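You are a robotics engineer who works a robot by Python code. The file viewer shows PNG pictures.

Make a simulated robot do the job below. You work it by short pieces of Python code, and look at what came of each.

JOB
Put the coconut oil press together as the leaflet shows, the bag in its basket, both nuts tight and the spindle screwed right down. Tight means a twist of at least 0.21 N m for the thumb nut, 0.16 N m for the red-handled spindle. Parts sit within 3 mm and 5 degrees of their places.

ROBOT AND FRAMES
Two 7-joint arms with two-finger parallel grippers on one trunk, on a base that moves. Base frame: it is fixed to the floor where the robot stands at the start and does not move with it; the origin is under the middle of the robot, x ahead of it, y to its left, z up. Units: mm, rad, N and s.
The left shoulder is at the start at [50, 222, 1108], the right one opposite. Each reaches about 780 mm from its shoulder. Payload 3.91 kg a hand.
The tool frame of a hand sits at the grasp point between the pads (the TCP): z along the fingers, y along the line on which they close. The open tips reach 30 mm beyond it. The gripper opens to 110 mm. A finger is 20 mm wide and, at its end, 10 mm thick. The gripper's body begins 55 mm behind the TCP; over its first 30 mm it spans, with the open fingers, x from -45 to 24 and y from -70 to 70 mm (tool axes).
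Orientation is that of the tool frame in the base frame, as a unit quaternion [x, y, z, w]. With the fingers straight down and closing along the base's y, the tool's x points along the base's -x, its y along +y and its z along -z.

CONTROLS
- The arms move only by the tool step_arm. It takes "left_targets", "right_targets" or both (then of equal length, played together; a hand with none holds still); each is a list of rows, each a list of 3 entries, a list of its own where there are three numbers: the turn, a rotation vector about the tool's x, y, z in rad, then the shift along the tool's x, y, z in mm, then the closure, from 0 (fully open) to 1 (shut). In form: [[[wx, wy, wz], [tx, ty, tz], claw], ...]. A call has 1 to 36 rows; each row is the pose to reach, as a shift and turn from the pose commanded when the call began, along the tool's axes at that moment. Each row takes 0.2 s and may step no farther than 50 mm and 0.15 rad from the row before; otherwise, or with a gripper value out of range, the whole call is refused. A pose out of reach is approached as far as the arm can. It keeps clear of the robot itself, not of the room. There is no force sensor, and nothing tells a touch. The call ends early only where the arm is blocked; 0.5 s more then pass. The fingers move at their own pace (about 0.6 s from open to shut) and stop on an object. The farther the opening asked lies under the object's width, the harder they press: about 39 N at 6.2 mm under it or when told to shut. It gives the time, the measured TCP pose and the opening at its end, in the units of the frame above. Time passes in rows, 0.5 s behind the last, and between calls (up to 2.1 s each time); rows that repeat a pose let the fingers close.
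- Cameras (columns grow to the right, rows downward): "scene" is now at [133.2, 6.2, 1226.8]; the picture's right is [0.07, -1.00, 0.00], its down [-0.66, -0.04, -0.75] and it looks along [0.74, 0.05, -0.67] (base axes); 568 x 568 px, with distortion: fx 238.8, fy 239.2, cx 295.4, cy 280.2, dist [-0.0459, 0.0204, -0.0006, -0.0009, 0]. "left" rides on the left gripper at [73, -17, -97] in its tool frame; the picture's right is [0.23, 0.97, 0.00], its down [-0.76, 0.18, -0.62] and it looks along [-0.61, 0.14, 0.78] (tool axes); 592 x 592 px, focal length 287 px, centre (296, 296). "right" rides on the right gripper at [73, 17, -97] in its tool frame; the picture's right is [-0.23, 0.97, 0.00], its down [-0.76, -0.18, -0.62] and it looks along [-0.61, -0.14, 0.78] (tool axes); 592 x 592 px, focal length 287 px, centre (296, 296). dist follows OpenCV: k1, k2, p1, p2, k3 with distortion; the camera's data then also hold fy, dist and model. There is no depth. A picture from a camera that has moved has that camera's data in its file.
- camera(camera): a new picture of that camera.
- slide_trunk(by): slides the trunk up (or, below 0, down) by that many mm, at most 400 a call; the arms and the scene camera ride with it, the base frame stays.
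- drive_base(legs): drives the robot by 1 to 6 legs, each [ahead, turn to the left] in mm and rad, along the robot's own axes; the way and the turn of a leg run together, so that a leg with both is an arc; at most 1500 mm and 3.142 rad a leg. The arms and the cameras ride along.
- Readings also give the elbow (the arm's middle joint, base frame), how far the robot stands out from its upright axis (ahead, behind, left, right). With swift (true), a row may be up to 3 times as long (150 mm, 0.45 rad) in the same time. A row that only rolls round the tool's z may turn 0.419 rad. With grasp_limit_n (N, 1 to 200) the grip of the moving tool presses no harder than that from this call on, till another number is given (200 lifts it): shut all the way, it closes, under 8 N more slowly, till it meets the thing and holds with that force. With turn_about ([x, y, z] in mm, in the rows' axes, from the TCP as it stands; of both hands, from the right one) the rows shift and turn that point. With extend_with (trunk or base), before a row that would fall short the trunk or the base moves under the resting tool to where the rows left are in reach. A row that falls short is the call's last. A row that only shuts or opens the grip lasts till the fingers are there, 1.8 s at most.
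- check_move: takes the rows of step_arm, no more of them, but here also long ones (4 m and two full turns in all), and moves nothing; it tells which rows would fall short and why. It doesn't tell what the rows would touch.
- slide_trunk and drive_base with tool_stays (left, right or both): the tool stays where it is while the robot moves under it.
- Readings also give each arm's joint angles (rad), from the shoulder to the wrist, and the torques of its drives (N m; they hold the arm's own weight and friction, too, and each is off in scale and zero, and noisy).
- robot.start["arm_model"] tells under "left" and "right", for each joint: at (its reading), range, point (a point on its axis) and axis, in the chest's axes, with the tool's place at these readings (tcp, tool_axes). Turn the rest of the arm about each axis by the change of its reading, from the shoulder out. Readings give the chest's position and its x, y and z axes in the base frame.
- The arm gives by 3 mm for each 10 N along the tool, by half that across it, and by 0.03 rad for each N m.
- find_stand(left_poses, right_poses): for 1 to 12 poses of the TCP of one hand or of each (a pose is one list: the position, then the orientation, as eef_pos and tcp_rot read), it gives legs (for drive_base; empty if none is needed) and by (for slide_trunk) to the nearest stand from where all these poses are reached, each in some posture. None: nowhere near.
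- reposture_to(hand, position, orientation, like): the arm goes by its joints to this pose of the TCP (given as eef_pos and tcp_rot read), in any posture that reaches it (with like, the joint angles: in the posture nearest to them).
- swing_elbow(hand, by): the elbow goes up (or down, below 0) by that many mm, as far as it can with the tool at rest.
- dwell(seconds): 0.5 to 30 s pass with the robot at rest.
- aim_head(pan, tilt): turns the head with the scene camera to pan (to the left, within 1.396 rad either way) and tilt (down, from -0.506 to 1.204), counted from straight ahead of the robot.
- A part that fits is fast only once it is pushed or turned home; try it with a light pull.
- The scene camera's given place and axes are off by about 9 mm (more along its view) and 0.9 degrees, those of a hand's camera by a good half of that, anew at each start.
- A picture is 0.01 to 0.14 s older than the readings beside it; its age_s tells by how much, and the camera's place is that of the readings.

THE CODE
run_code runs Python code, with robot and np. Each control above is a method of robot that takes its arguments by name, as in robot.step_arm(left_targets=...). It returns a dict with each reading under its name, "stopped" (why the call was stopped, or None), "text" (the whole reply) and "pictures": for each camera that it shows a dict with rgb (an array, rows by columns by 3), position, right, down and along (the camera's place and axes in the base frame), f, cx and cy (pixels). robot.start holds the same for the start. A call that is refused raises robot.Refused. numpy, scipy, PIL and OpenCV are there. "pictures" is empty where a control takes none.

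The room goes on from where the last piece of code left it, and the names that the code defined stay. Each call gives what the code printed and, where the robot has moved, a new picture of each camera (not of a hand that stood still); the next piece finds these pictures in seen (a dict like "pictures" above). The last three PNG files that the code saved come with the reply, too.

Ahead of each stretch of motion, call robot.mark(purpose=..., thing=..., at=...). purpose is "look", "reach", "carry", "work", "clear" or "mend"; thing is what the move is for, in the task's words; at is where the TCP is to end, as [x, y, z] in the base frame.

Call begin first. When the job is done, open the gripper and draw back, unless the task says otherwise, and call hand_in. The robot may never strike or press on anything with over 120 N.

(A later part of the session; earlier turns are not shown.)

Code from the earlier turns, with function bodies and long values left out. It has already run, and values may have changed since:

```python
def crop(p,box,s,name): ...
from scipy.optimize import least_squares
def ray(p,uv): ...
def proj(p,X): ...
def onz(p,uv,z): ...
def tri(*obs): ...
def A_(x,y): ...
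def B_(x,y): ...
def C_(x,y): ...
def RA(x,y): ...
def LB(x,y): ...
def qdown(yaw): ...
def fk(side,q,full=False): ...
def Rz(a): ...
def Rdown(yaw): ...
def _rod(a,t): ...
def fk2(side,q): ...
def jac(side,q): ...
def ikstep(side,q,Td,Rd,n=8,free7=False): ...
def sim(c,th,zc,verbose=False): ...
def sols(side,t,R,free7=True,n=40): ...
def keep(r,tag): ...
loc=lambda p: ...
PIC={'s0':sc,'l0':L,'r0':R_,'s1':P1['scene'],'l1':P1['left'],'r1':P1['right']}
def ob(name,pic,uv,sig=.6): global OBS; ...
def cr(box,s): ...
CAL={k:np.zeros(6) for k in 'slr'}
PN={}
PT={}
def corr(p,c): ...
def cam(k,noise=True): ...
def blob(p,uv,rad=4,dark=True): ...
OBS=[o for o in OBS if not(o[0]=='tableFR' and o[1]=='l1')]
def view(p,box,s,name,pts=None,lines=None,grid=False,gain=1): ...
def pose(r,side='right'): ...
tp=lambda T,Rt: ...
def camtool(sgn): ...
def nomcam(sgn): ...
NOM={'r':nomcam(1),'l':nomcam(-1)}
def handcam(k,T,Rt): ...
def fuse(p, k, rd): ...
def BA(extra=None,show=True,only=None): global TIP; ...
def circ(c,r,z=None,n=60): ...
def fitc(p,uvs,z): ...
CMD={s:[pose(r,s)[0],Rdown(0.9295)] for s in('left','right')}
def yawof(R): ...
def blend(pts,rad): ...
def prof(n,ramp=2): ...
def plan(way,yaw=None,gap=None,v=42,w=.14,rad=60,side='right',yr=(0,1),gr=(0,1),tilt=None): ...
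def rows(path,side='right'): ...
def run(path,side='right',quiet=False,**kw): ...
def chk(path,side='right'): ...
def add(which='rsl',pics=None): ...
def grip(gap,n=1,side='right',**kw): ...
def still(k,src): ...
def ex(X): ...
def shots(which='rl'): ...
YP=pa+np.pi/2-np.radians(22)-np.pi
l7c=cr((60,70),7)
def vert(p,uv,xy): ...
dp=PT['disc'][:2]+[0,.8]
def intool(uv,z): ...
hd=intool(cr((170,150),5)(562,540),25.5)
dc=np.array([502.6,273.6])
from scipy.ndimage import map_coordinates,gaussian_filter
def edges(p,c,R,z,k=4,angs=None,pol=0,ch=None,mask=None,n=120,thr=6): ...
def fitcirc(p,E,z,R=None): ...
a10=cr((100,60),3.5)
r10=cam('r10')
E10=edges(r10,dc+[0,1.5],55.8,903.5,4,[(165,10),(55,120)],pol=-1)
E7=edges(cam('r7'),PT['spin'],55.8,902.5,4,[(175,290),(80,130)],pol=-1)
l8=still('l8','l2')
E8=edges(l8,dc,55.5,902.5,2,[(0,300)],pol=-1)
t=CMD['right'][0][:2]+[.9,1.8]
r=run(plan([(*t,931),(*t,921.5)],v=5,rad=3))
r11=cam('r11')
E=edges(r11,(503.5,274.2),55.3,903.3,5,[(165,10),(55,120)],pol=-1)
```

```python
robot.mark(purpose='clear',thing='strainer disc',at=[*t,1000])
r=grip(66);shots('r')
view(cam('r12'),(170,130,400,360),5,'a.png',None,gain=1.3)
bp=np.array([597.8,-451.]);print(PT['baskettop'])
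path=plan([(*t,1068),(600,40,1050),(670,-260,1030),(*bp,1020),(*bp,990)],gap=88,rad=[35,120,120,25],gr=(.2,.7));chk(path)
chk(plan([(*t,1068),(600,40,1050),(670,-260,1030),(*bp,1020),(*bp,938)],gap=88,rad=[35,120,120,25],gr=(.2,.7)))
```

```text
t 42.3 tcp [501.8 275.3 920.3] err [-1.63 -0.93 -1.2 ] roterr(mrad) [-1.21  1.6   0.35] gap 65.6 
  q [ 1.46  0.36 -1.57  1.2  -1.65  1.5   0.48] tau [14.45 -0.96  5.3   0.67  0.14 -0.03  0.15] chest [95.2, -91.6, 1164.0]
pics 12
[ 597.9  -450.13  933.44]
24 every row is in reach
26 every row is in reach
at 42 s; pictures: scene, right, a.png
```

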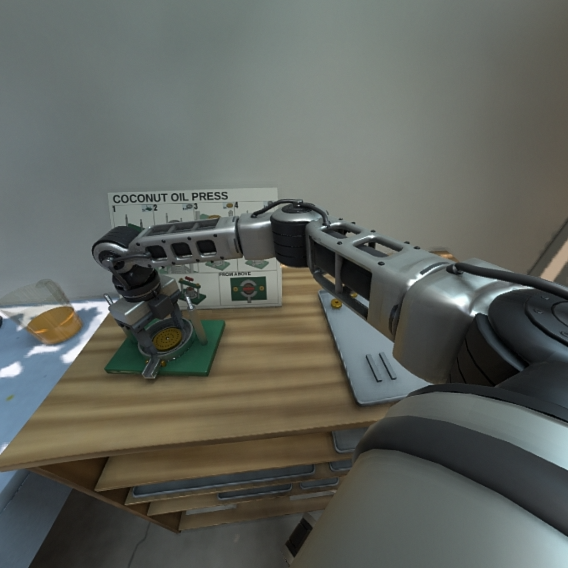

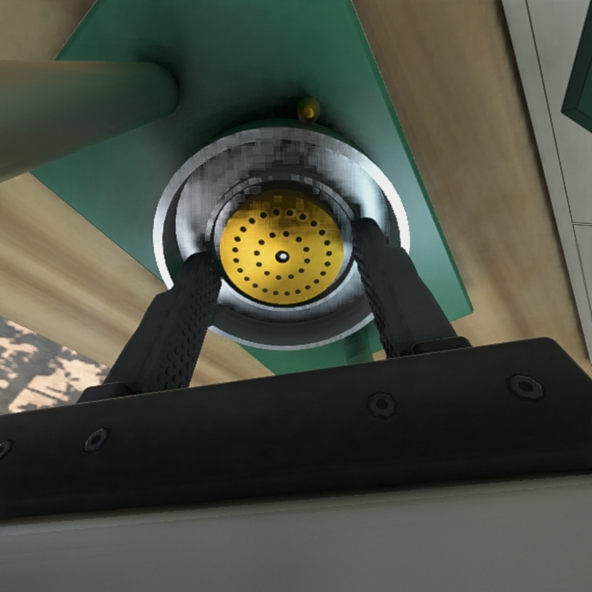

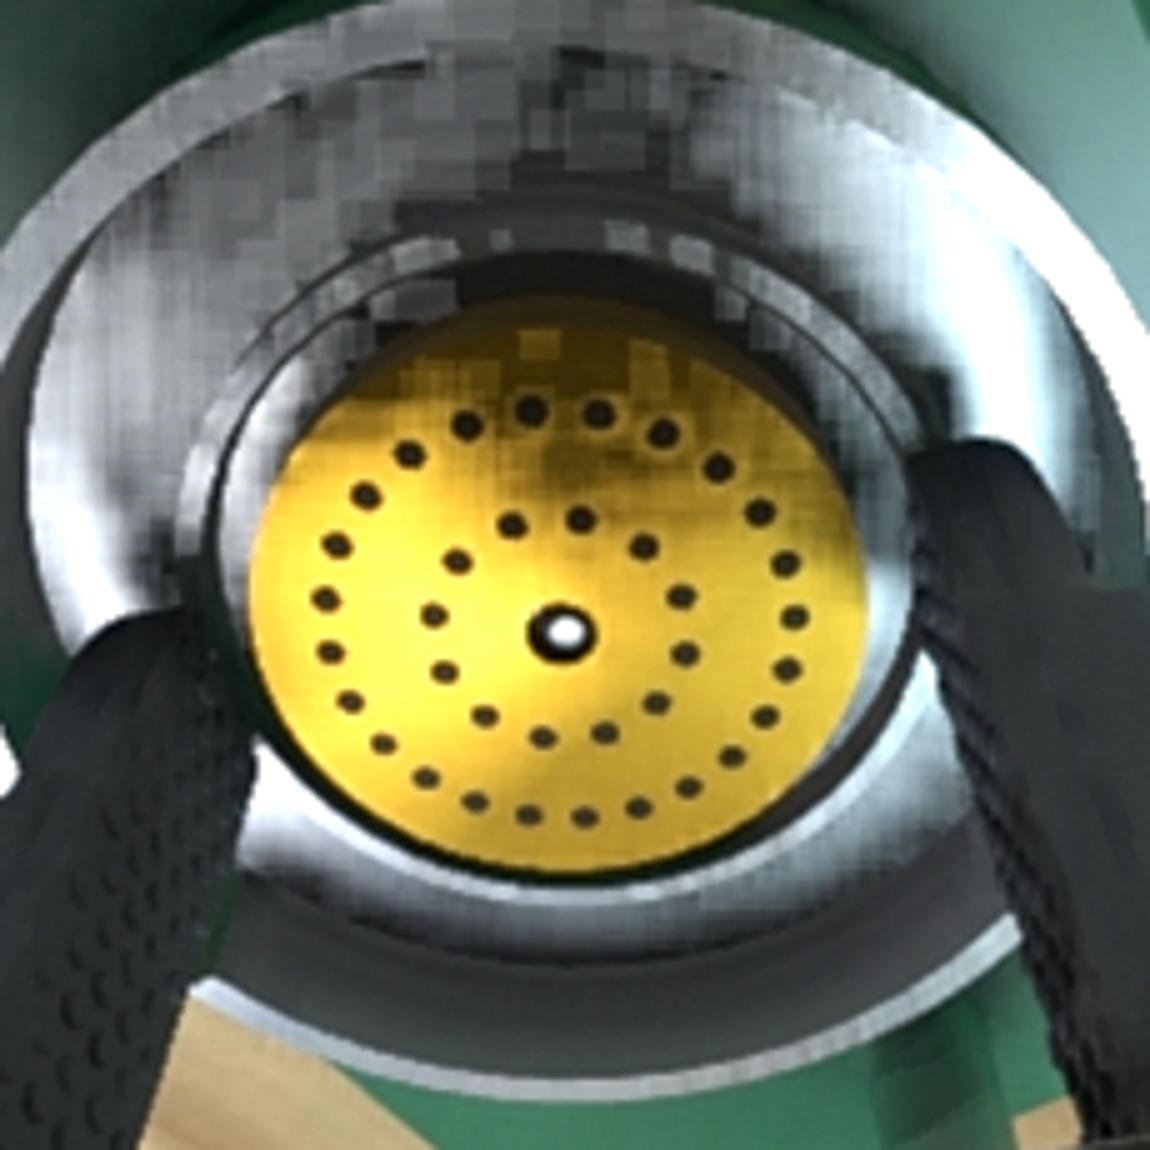

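```python
robot.mark(purpose='reach',thing='basket',at=[*bp,940])
r=run(path);shots('rl')
r13=cam('r13')
view(r13,(150,80,520,400),3.5,'a.png',[PT['baskettop'],PT['plungtop'],PT['bagtop']],[circ(bp,33,933.5)],gain=1.2)
view(still('l13','l2'),(60,70,220,230),7,'b.png',[(503.5,274.2,893)],[circ((503.5,274.2),29,893)],gain=1.3)
E=edges(r13,bp,33,933.5,4,None,pol=-1)
for z in(932,933.5,935):print(z,fitcirc(r13,E,z))
E1=edges(cam('l1'),bp,33,933.5,2,None,pol=-1)
for z in(932,933.5,935):print(z,fitcirc(cam('l1'),E1,z))
```

```text
t 47.5 tcp [ 598.2 -451.2  989.5] err [ 0.4 -0.2 -0.5] roterr(mrad) [4.4  0.82 3.15] gap 87.5 
  q [ 1.58  2.54 -1.53  1.79 -1.57  1.62 -1.12] tau [-6.68 -0.85  5.18  0.08  0.1  -0.08  0.1 ] chest [95.0, -93.4, 1167.4]
pics 13
932 (array([ 599.68, -452.72]), np.float64(32.87), 0.06, 57)
933.5 (array([ 600.06, -452.12]), np.float64(32.54), 0.06, 57)
935 (array([ 600.43, -451.53]), np.float64(32.21), 0.06, 57)
932 (array([ 600.39, -452.8 ]), np.float64(33.46), 0.15, 120)
933.5 (array([ 599.78, -452.31]), np.float64(33.34), 0.15, 120)
935 (array([ 599.17, -451.82]), np.float64(33.22), 0.15, 120)
at 48 s; pictures: scene, right, a.png, b.png
```

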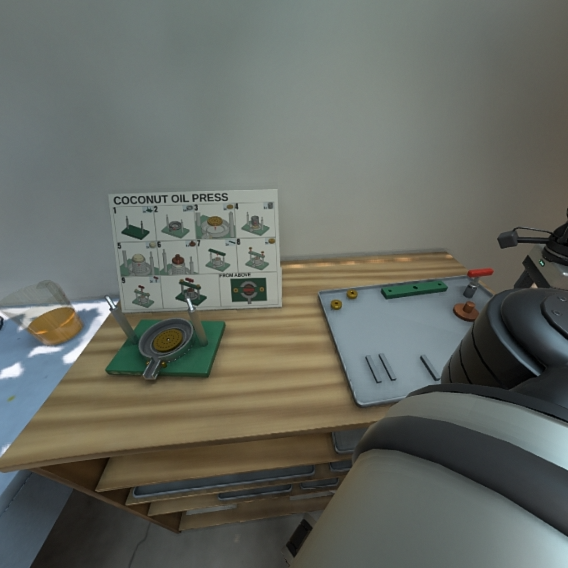

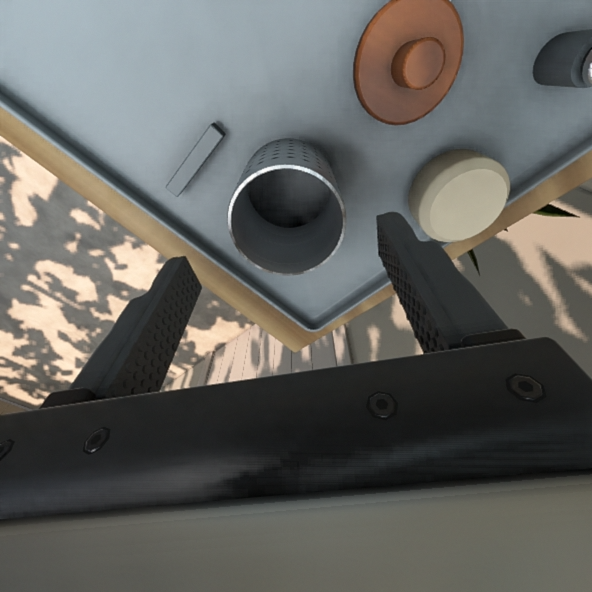

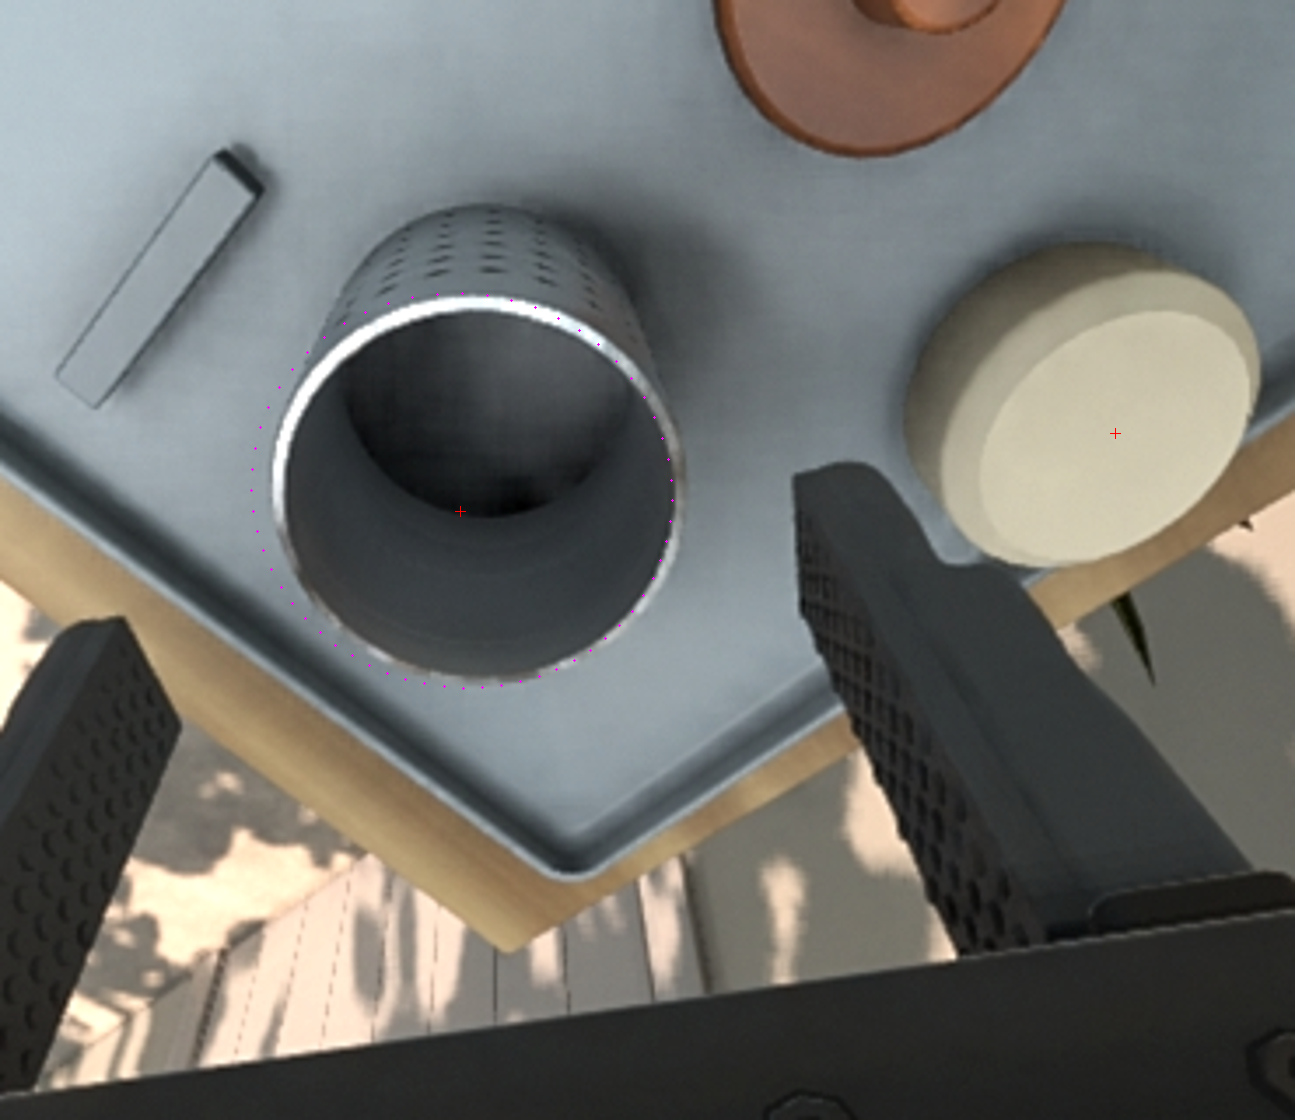

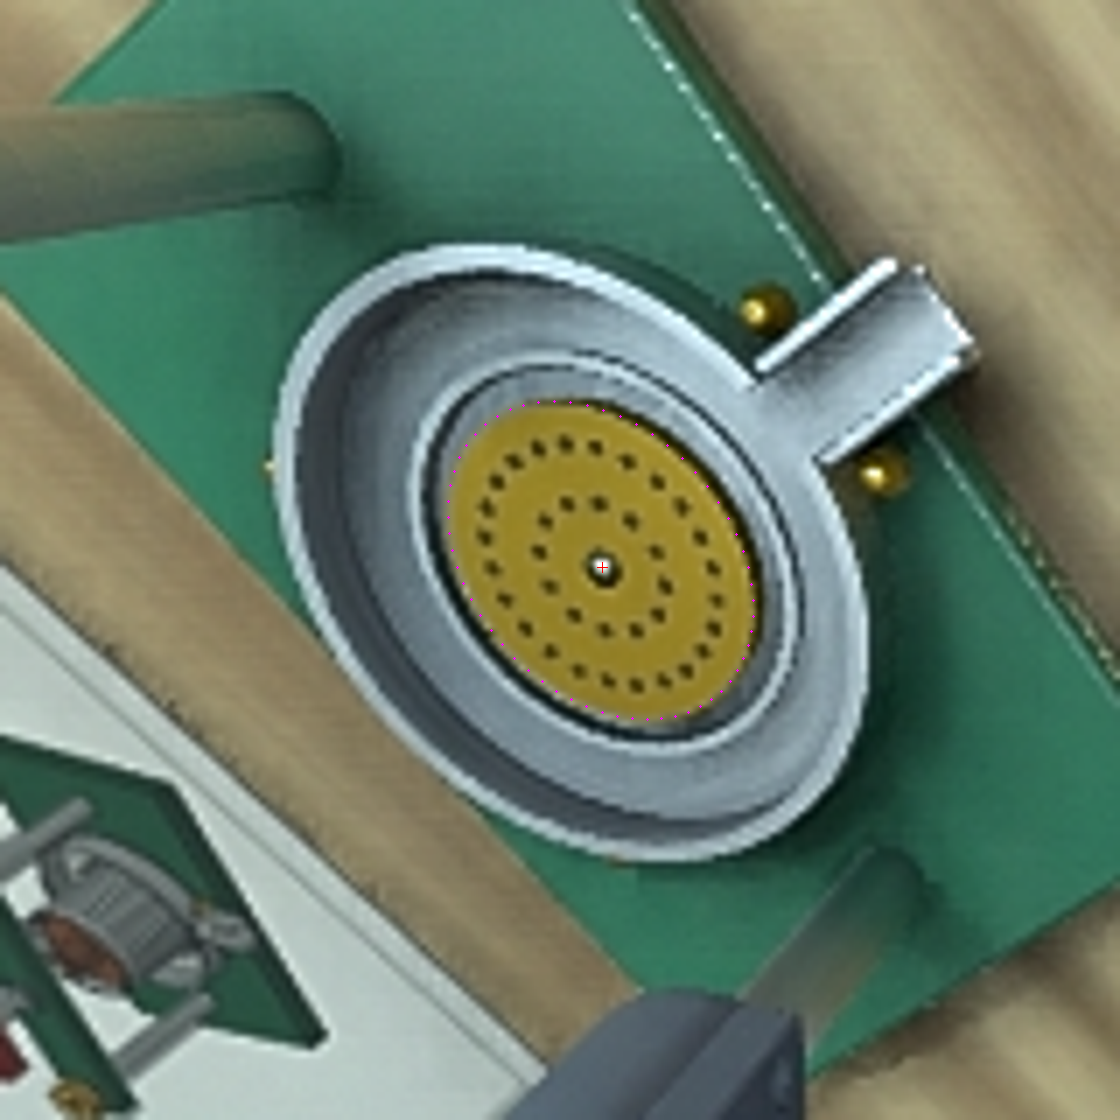

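```python
bp=np.array([599.6,-452.3])
r=run(plan([(*bp,965),(*bp,936)],gap=80,v=22,rad=10))
r=grip(0);shots('r')
r14=cam('r14');T,Rt=pose(r)
E14=edges(r14,T,33,932.5,8,[(200,340),(50,130)],pol=-1)
for z in(931,932.5,934):print(z,fitcirc(r14,E14,z))
view(r14,(130,130,460,400),4,'a.png',None,[circ(T,33,932.5),circ(T,33,868.8)],gain=1.2)
```

```text
t 49.0 tcp [ 601.6 -453.2  936.5] err [ 2.  -0.9  0.5] roterr(mrad) [4.4  0.82 3.15] gap 80.3 
  q [ 1.62  2.53 -1.69  1.77 -1.62  1.5  -1.12] tau [-6.74 -1.01  5.26  0.37  0.14 -0.12  0.15] chest [96.5, -92.6, 1164.3]
t 49.9 tcp [ 601.6 -453.2  936.4] err [ 2.  -0.9  0.4] roterr(mrad) [4.4  0.82 3.15] gap 65.2 
  q [ 1.62  2.53 -1.69  1.77 -1.63  1.5  -1.12] tau [-6.16 -1.11  5.64  0.32  0.23 -0.04  0.1 ] chest [96.5, -92.5, 1164.3]
pics 14
931 (array([ 601.06, -454.15]), np.float64(33.28), 0.03, 55)
932.5 (array([ 601.67, -453.24]), np.float64(32.77), 0.03, 55)
934 (array([ 602.27, -452.33]), np.float64(32.26), 0.03, 55)
at 50 s; pictures: scene, right, a.png
```

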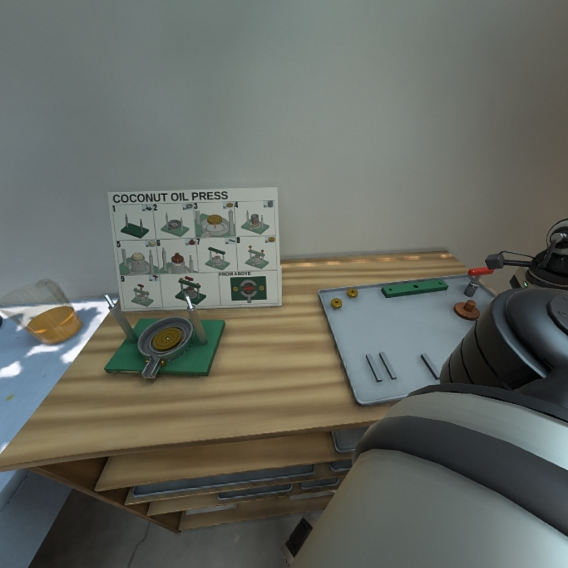

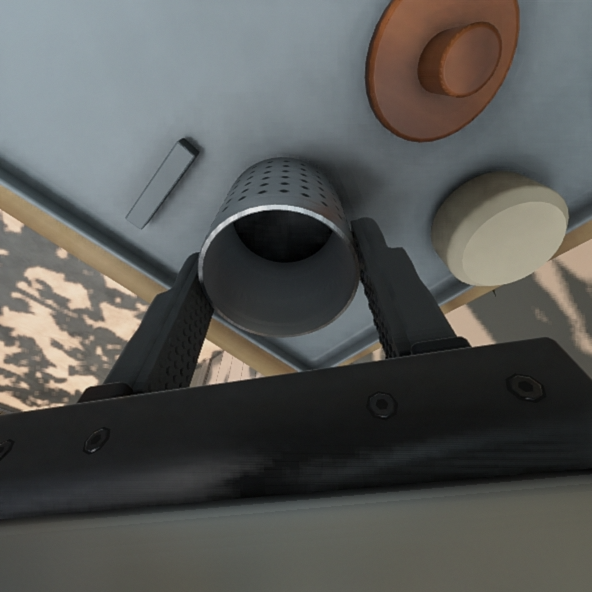

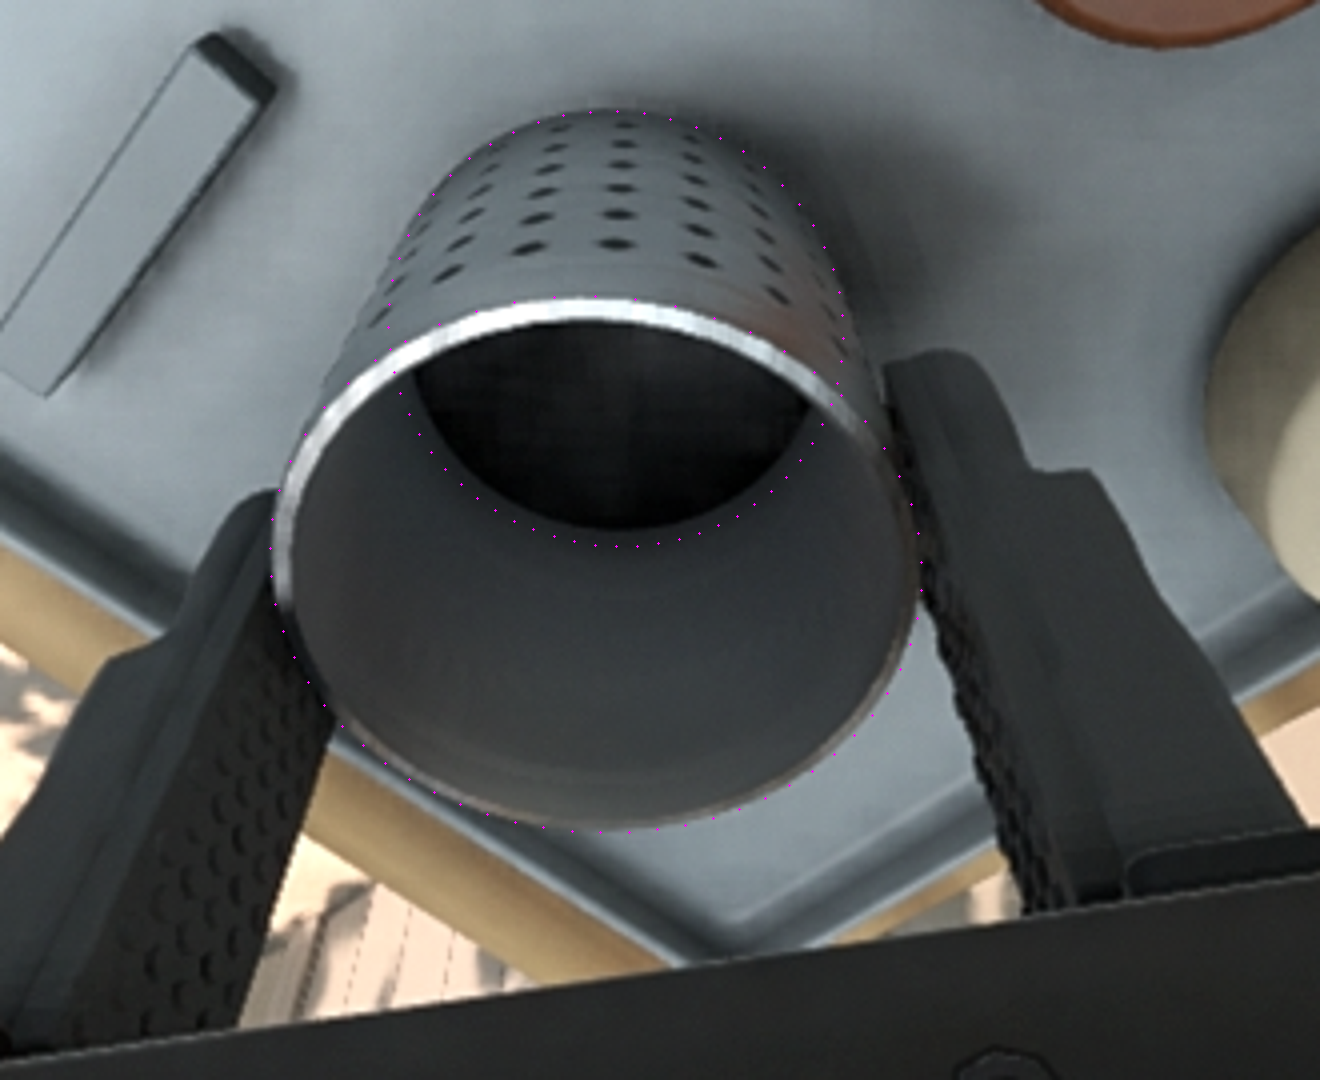

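```python
dc=np.array([503.5,274.2]);t=dc+[.8,.6]
robot.mark(purpose='carry',thing='basket into the dish, round the disc',at=[*t,954])
path=plan([(*bp,1010),(680,-240,1040),(590,50,1108),(*t,1110),(*t,974)],rad=[50,120,120,30]);chk(path)
r=run(path);shots('rl')
r15=cam('r15');T,Rt=pose(r)
view(r15,(100,60,480,400),3.5,'a.png',[PT[k] for k in('pinFR','pinFL','pinBL','pinBR')],[circ(dc,55.3,903.3),circ(T,33,T[2]-67.6)],gain=1.3)
view(still('l15','l2'),(60,70,220,230),7,'b.png',None,[circ(dc,33,T[2]-67.6),circ(dc,33,T[2]-4)],gain=1.3)
```

```text
25 every row is in reach
t 55.3 tcp [504.  274.6 972.7] err [-0.3 -0.2 -1.3] roterr(mrad) [0.   0.   0.35] gap 65.2 
  q [ 1.57  0.37 -1.58  1.23 -1.57  1.56  0.49] tau [15.37 -0.79  5.36  0.08  0.08 -0.11  0.1 ] chest [94.4, -91.9, 1169.2]
pics 15
at 55 s; pictures: scene, right, a.png, b.png
```

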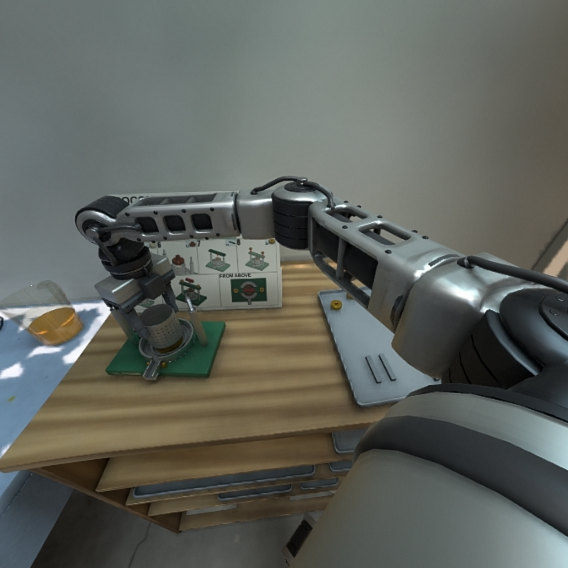

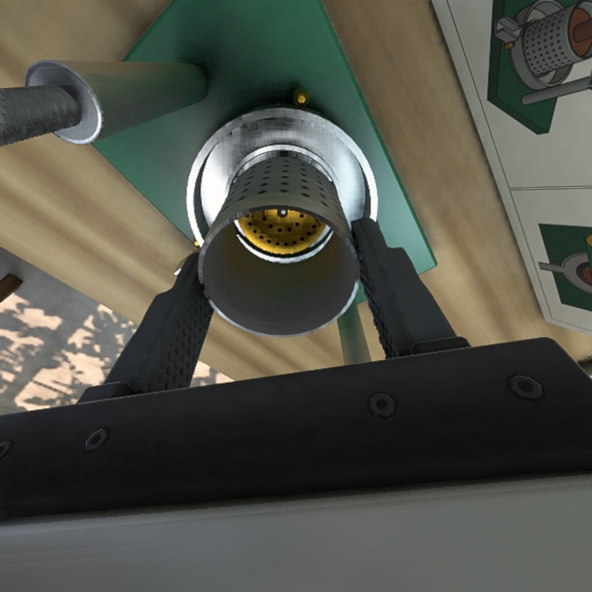

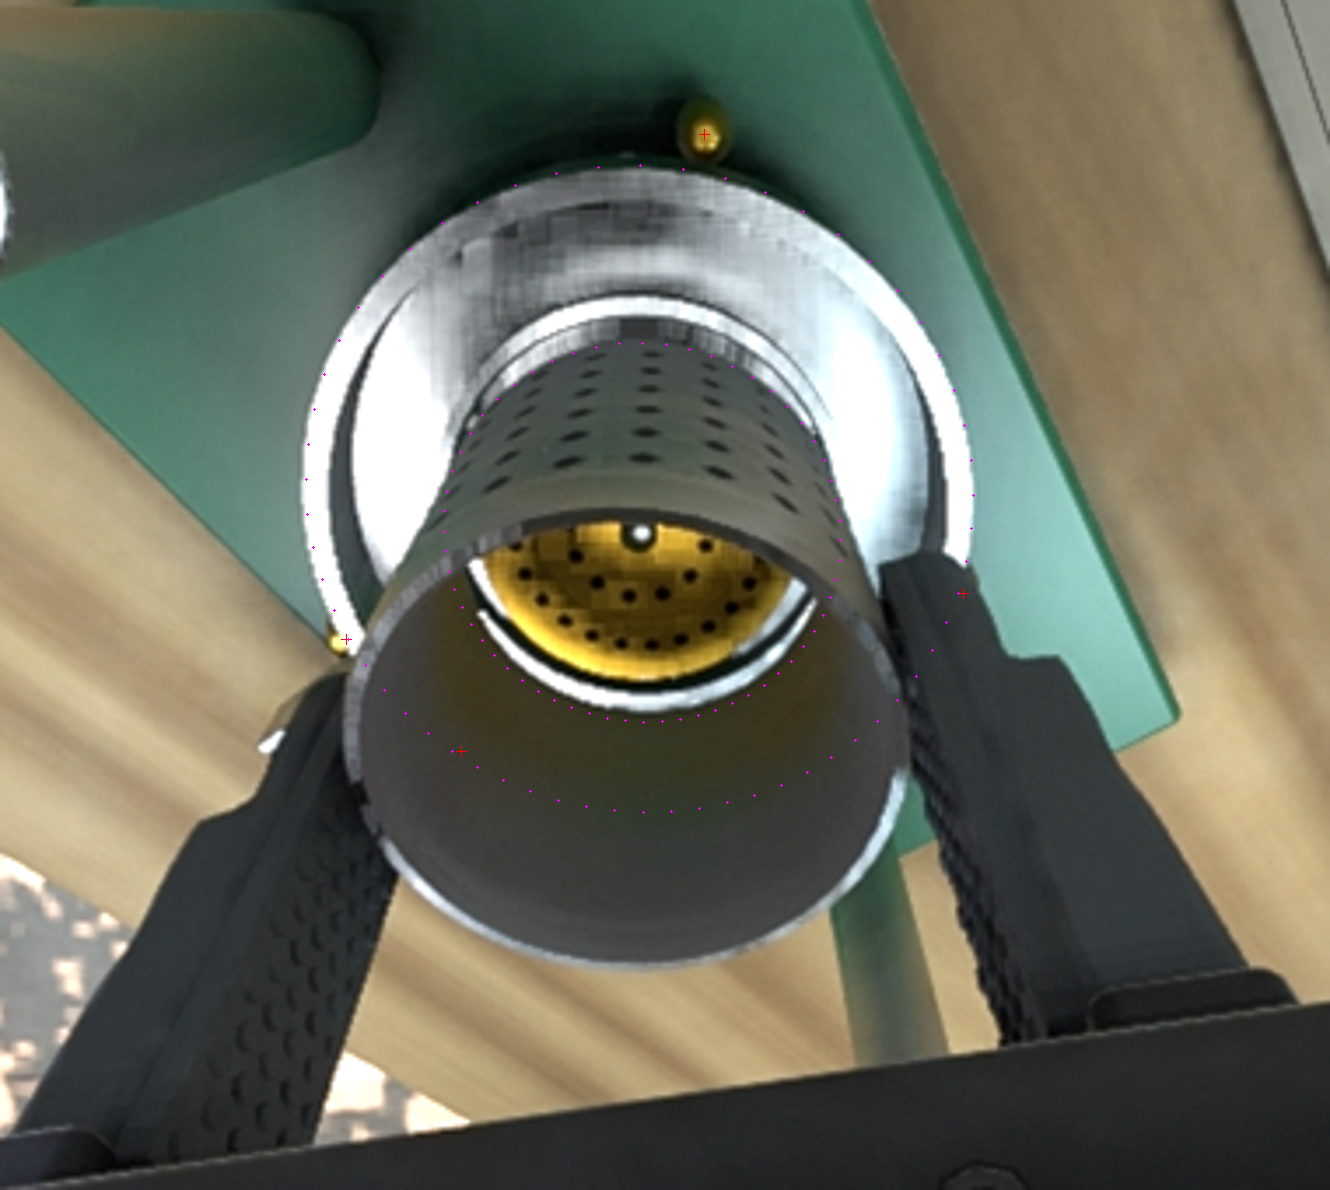

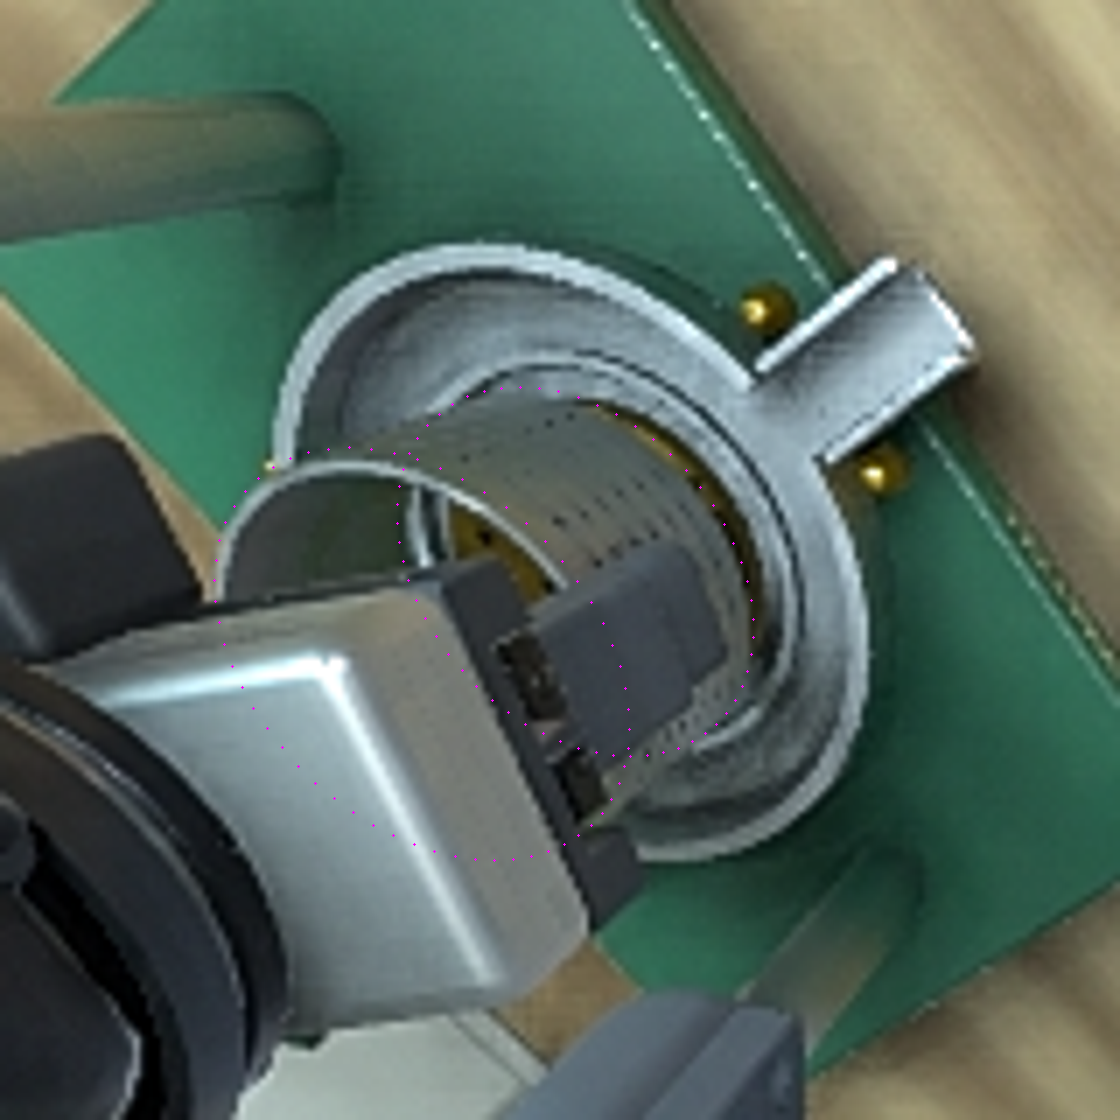

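```python
a15=cr((100,60),3.5)
ob('pinBL','r15',a15(706,137),.4);ob('cBR','r15',a15(1180,719),.7);ob('cpin','r15',a15(641,533),.4);ob('cpin','l2',l7c(603,567),.3);ob('cpin','r12',cr((170,130),5)(565,632),.4);ob('pinBL','r12',OBS[[o[:2] for o in OBS].index(('pinBL','r11'))][2],.6)
view(r15,(0,40,160,170),7,'a.png',[PT['shL']],[circ(PT['shL'],8),circ(PT['shL'],4)])
BA(ex,only=['cpin','pinBL','shL','studL','studR']);r15=cam('r15');print(PN['r15'])
E=edges(r15,dc,55.3,903.3,4,[(165,10)],pol=-1);print('dish',fitcirc(r15,E,903.3),fitcirc(r15,E,903.3,55.3))
zt=r15['position'][2]-(r14['position'][2]-932.0);E=edges(r15,T,33,zt,4,[(50,130),(200,340)]);print('basket top',zt,fitcirc(r15,E,zt),fitcirc(r15,E14,zt))
zb=r15['position'][2]-(r14['position'][2]-868.8);E=edges(r15,T,30.7,zb,3,[(40,140)],pol=-1);print('basket bottom in',zb,fitcirc(r15,E,zb),fitcirc(r15,E,zb,30.7))
E=edges(r15,T,33,zb,3,[(225,315)],pol=1);print('basket bottom out',fitcirc(r15,E,zb,33))
```

```text
s [-2.26 -4.65 -9.97] [ 0.14 -0.08  0.39]
l [-1.93 -1.01  7.19] [0.1  0.43 0.52]
r [5.9  0.22 7.31] [-0.27  0.54 -0.13]
tip [ 9.42 56.53 27.53] cost 64.14854635377552 [[0.3, -0.0], [-0.7, 0.1], [-0.0, -0.3], [0.2, 0.3], [-0.1, 0.6], [0.1, 0.3], [-0.3, -0.7], [0.1, -0.4]]
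cpin [502.69 274.45 894.09] {'r15': 0.4, 'l2': 0.4, 'r12': 0.5}
pinBL [540.21 320.07 893.65] {'s0': 0.4, 'l0': 0.9, 'r2': 0.1, 's2': 0.2, 'l2': 0.3, 'r6': 0.2, 'r7': 0.2, 'r10': 0.1, 'r11': 0.1, 'r15': 0.3, 'r12': 0.9}
shL [494.01 350.89 987.08] {'s0': 0.4, 'l0': 0.3, 'r2': 0.6, 's2': 0.6}
studL [ 494.02  350.74 1017.56] {'s0': 0.4, 'l0': 0.1, 'r2': 0.2, 's2': 0.1}
studR [ 510.66  195.75 1017.56] {'s0': 0.3, 'l0': 0.6, 'l2': 0.4, 'r2': 0.1, 's2': 0.7}
[-0.09  0.06 -0.18  0.   -0.    0.  ]
dish (array([502.69, 273.82]), np.float64(55.71), 0.05, 64) (array([502.94, 274.26]), np.float64(55.3), 0.1, 64)
basket top 968.8650808852344 (array([504.44, 275.34]), np.float64(32.13), 0.08, 48) (array([503.94, 274.54]), np.float64(33.06), 0.05, 55)
basket bottom in 905.6650808852344 (array([504.6 , 275.94]), np.float64(31.57), 0.05, 34) (array([480.52, 219.32]), np.float64(30.7), 4.51, 34)
basket bottom out (array([504.27, 275.11]), np.float64(33.0), 0.09, 23)
at 55 s; pictures: a.png
```

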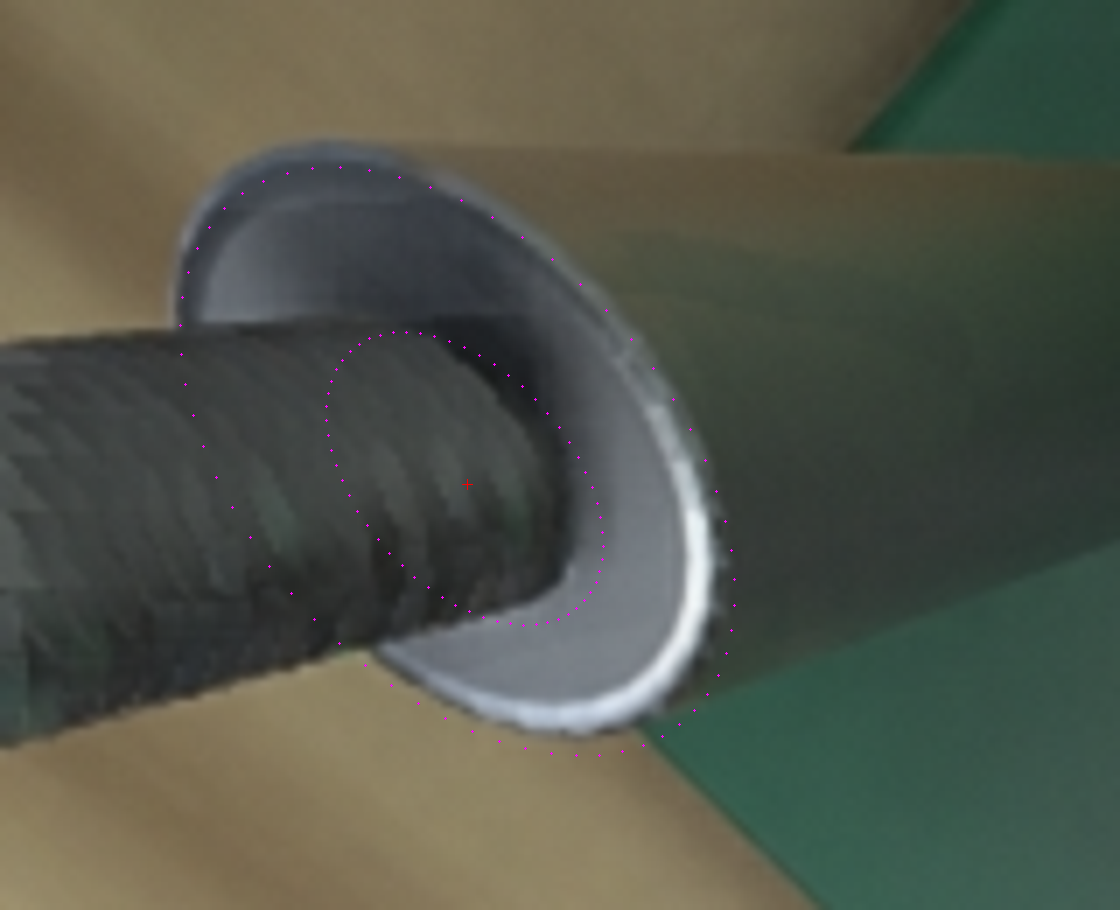

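```python
t=CMD['right'][0][:2]+[-1.4,-1.0]
r=run(plan([(*t,968),(*t,953.5)],v=5,rad=3));shots('rl')
r16=cam('r16');T,Rt=pose(r)
view(r16,(130,90,430,360),4.5,'a.png',[PT['cpin'],PT['pinBL']],None,gain=1.3)
view(still('l16','l2'),(60,70,220,230),7,'b.png',None,[circ(PT['cpin'],33,886.5),circ(PT['cpin'],33,949.7)],gain=1.3)
```

```text
t 56.9 tcp [502.3 274.4 955.2] err [-0.6  0.6  1.7] roterr(mrad) [ 2.8  -0.39  1.56] gap 65.2 
  q [ 1.54  0.37 -1.59  1.23 -1.59  1.52  0.49] tau [12.1  -0.53  4.64  0.49  0.08 -0.3   0.16] chest [94.1, -92.4, 1169.3]
pics 16
at 57 s; pictures: scene, right, a.png, b.png
```

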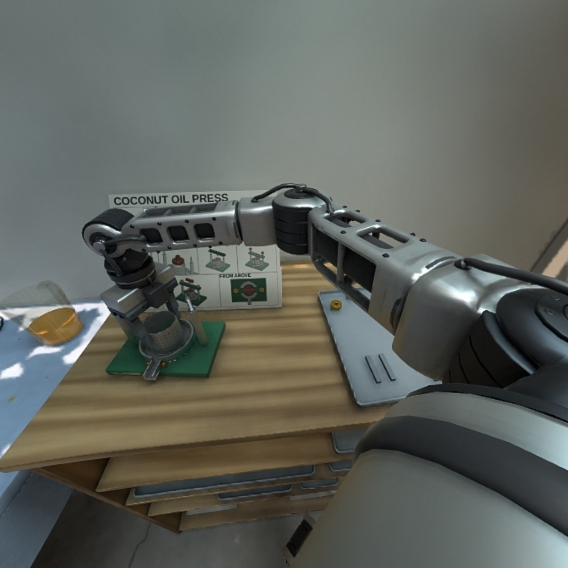

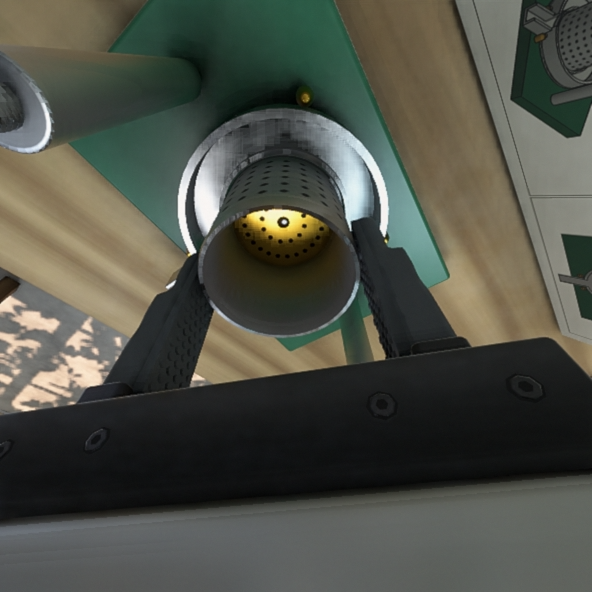

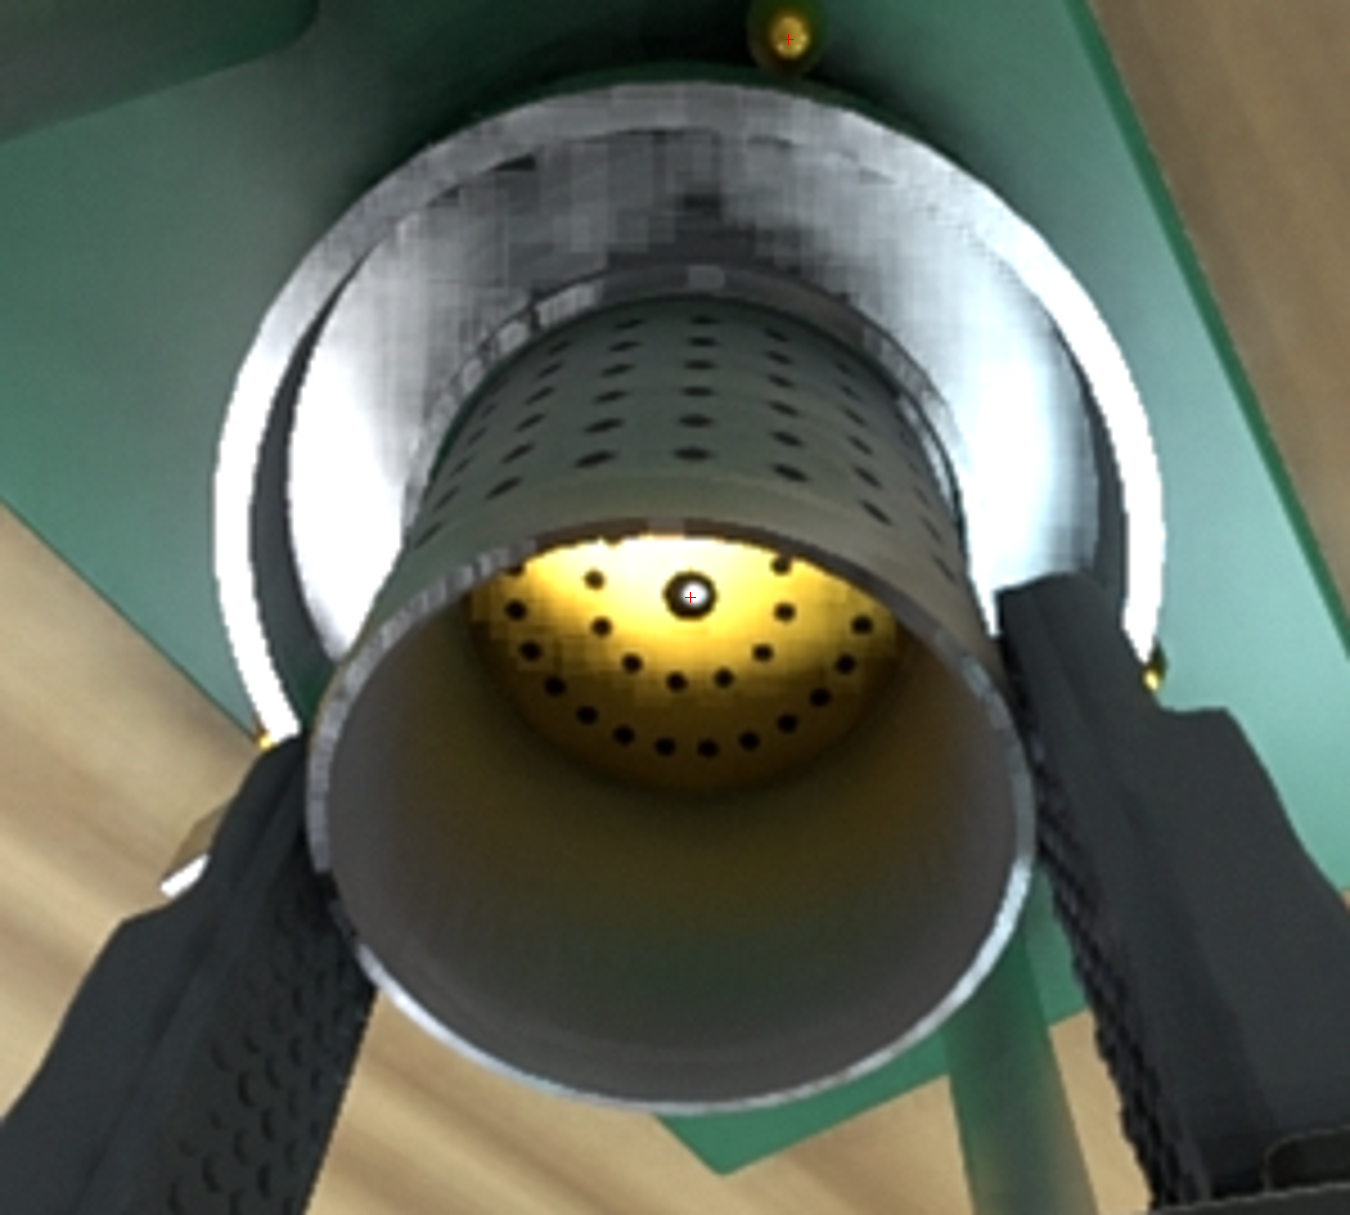

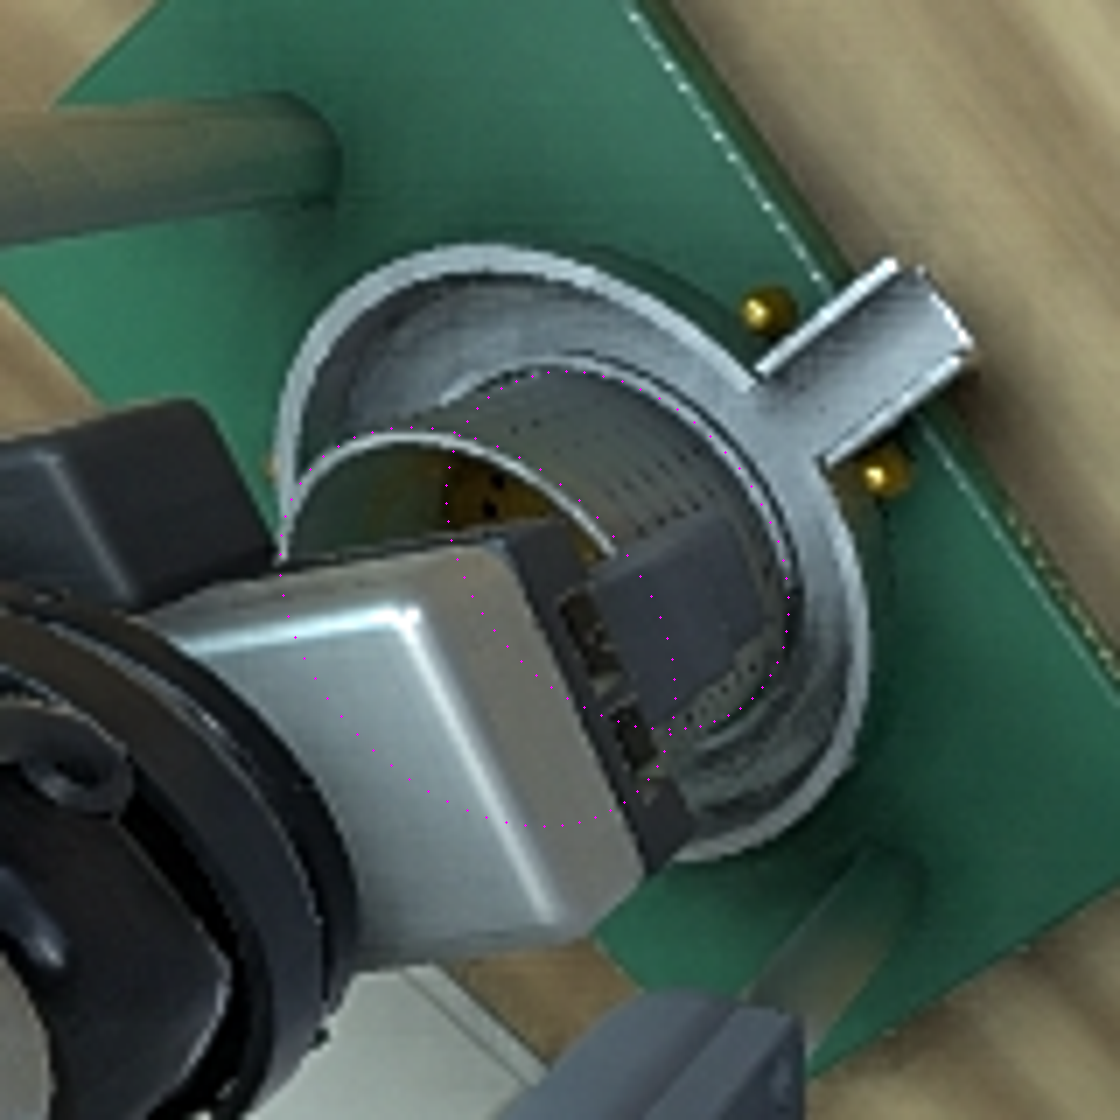

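```python
view(cam('r14'),(350,0,592,310),4,'a.png',[PT['plungtop'],PT['bagtop']],[circ(PT['bagtop'],28.2,868.8),circ(PT['bagtop'],28.2,890),circ(PT['plungtop'],30,868.8),circ(PT['plungtop'],30,876)],gain=1.3)
view(cam('r13'),(340,0,592,260),4.5,'b.png',[PT['plungtop'],PT['bagtop']],[circ(PT['bagtop'],28.2,868.8),circ(PT['bagtop'],28.2,890),circ(PT['plungtop'],30,868.8),circ(PT['plungtop'],30,876)],gain=1.3)
view(cam('r6'),(390,90,560,260),7,'c.png',gain=1.6)
print(PT['bagtop'],PT['plungtop'])
```

```text
[ 704.95 -511.01  894.34] [ 693.36 -422.67  900.68]
at 57 s; pictures: a.png, b.png, c.png
```

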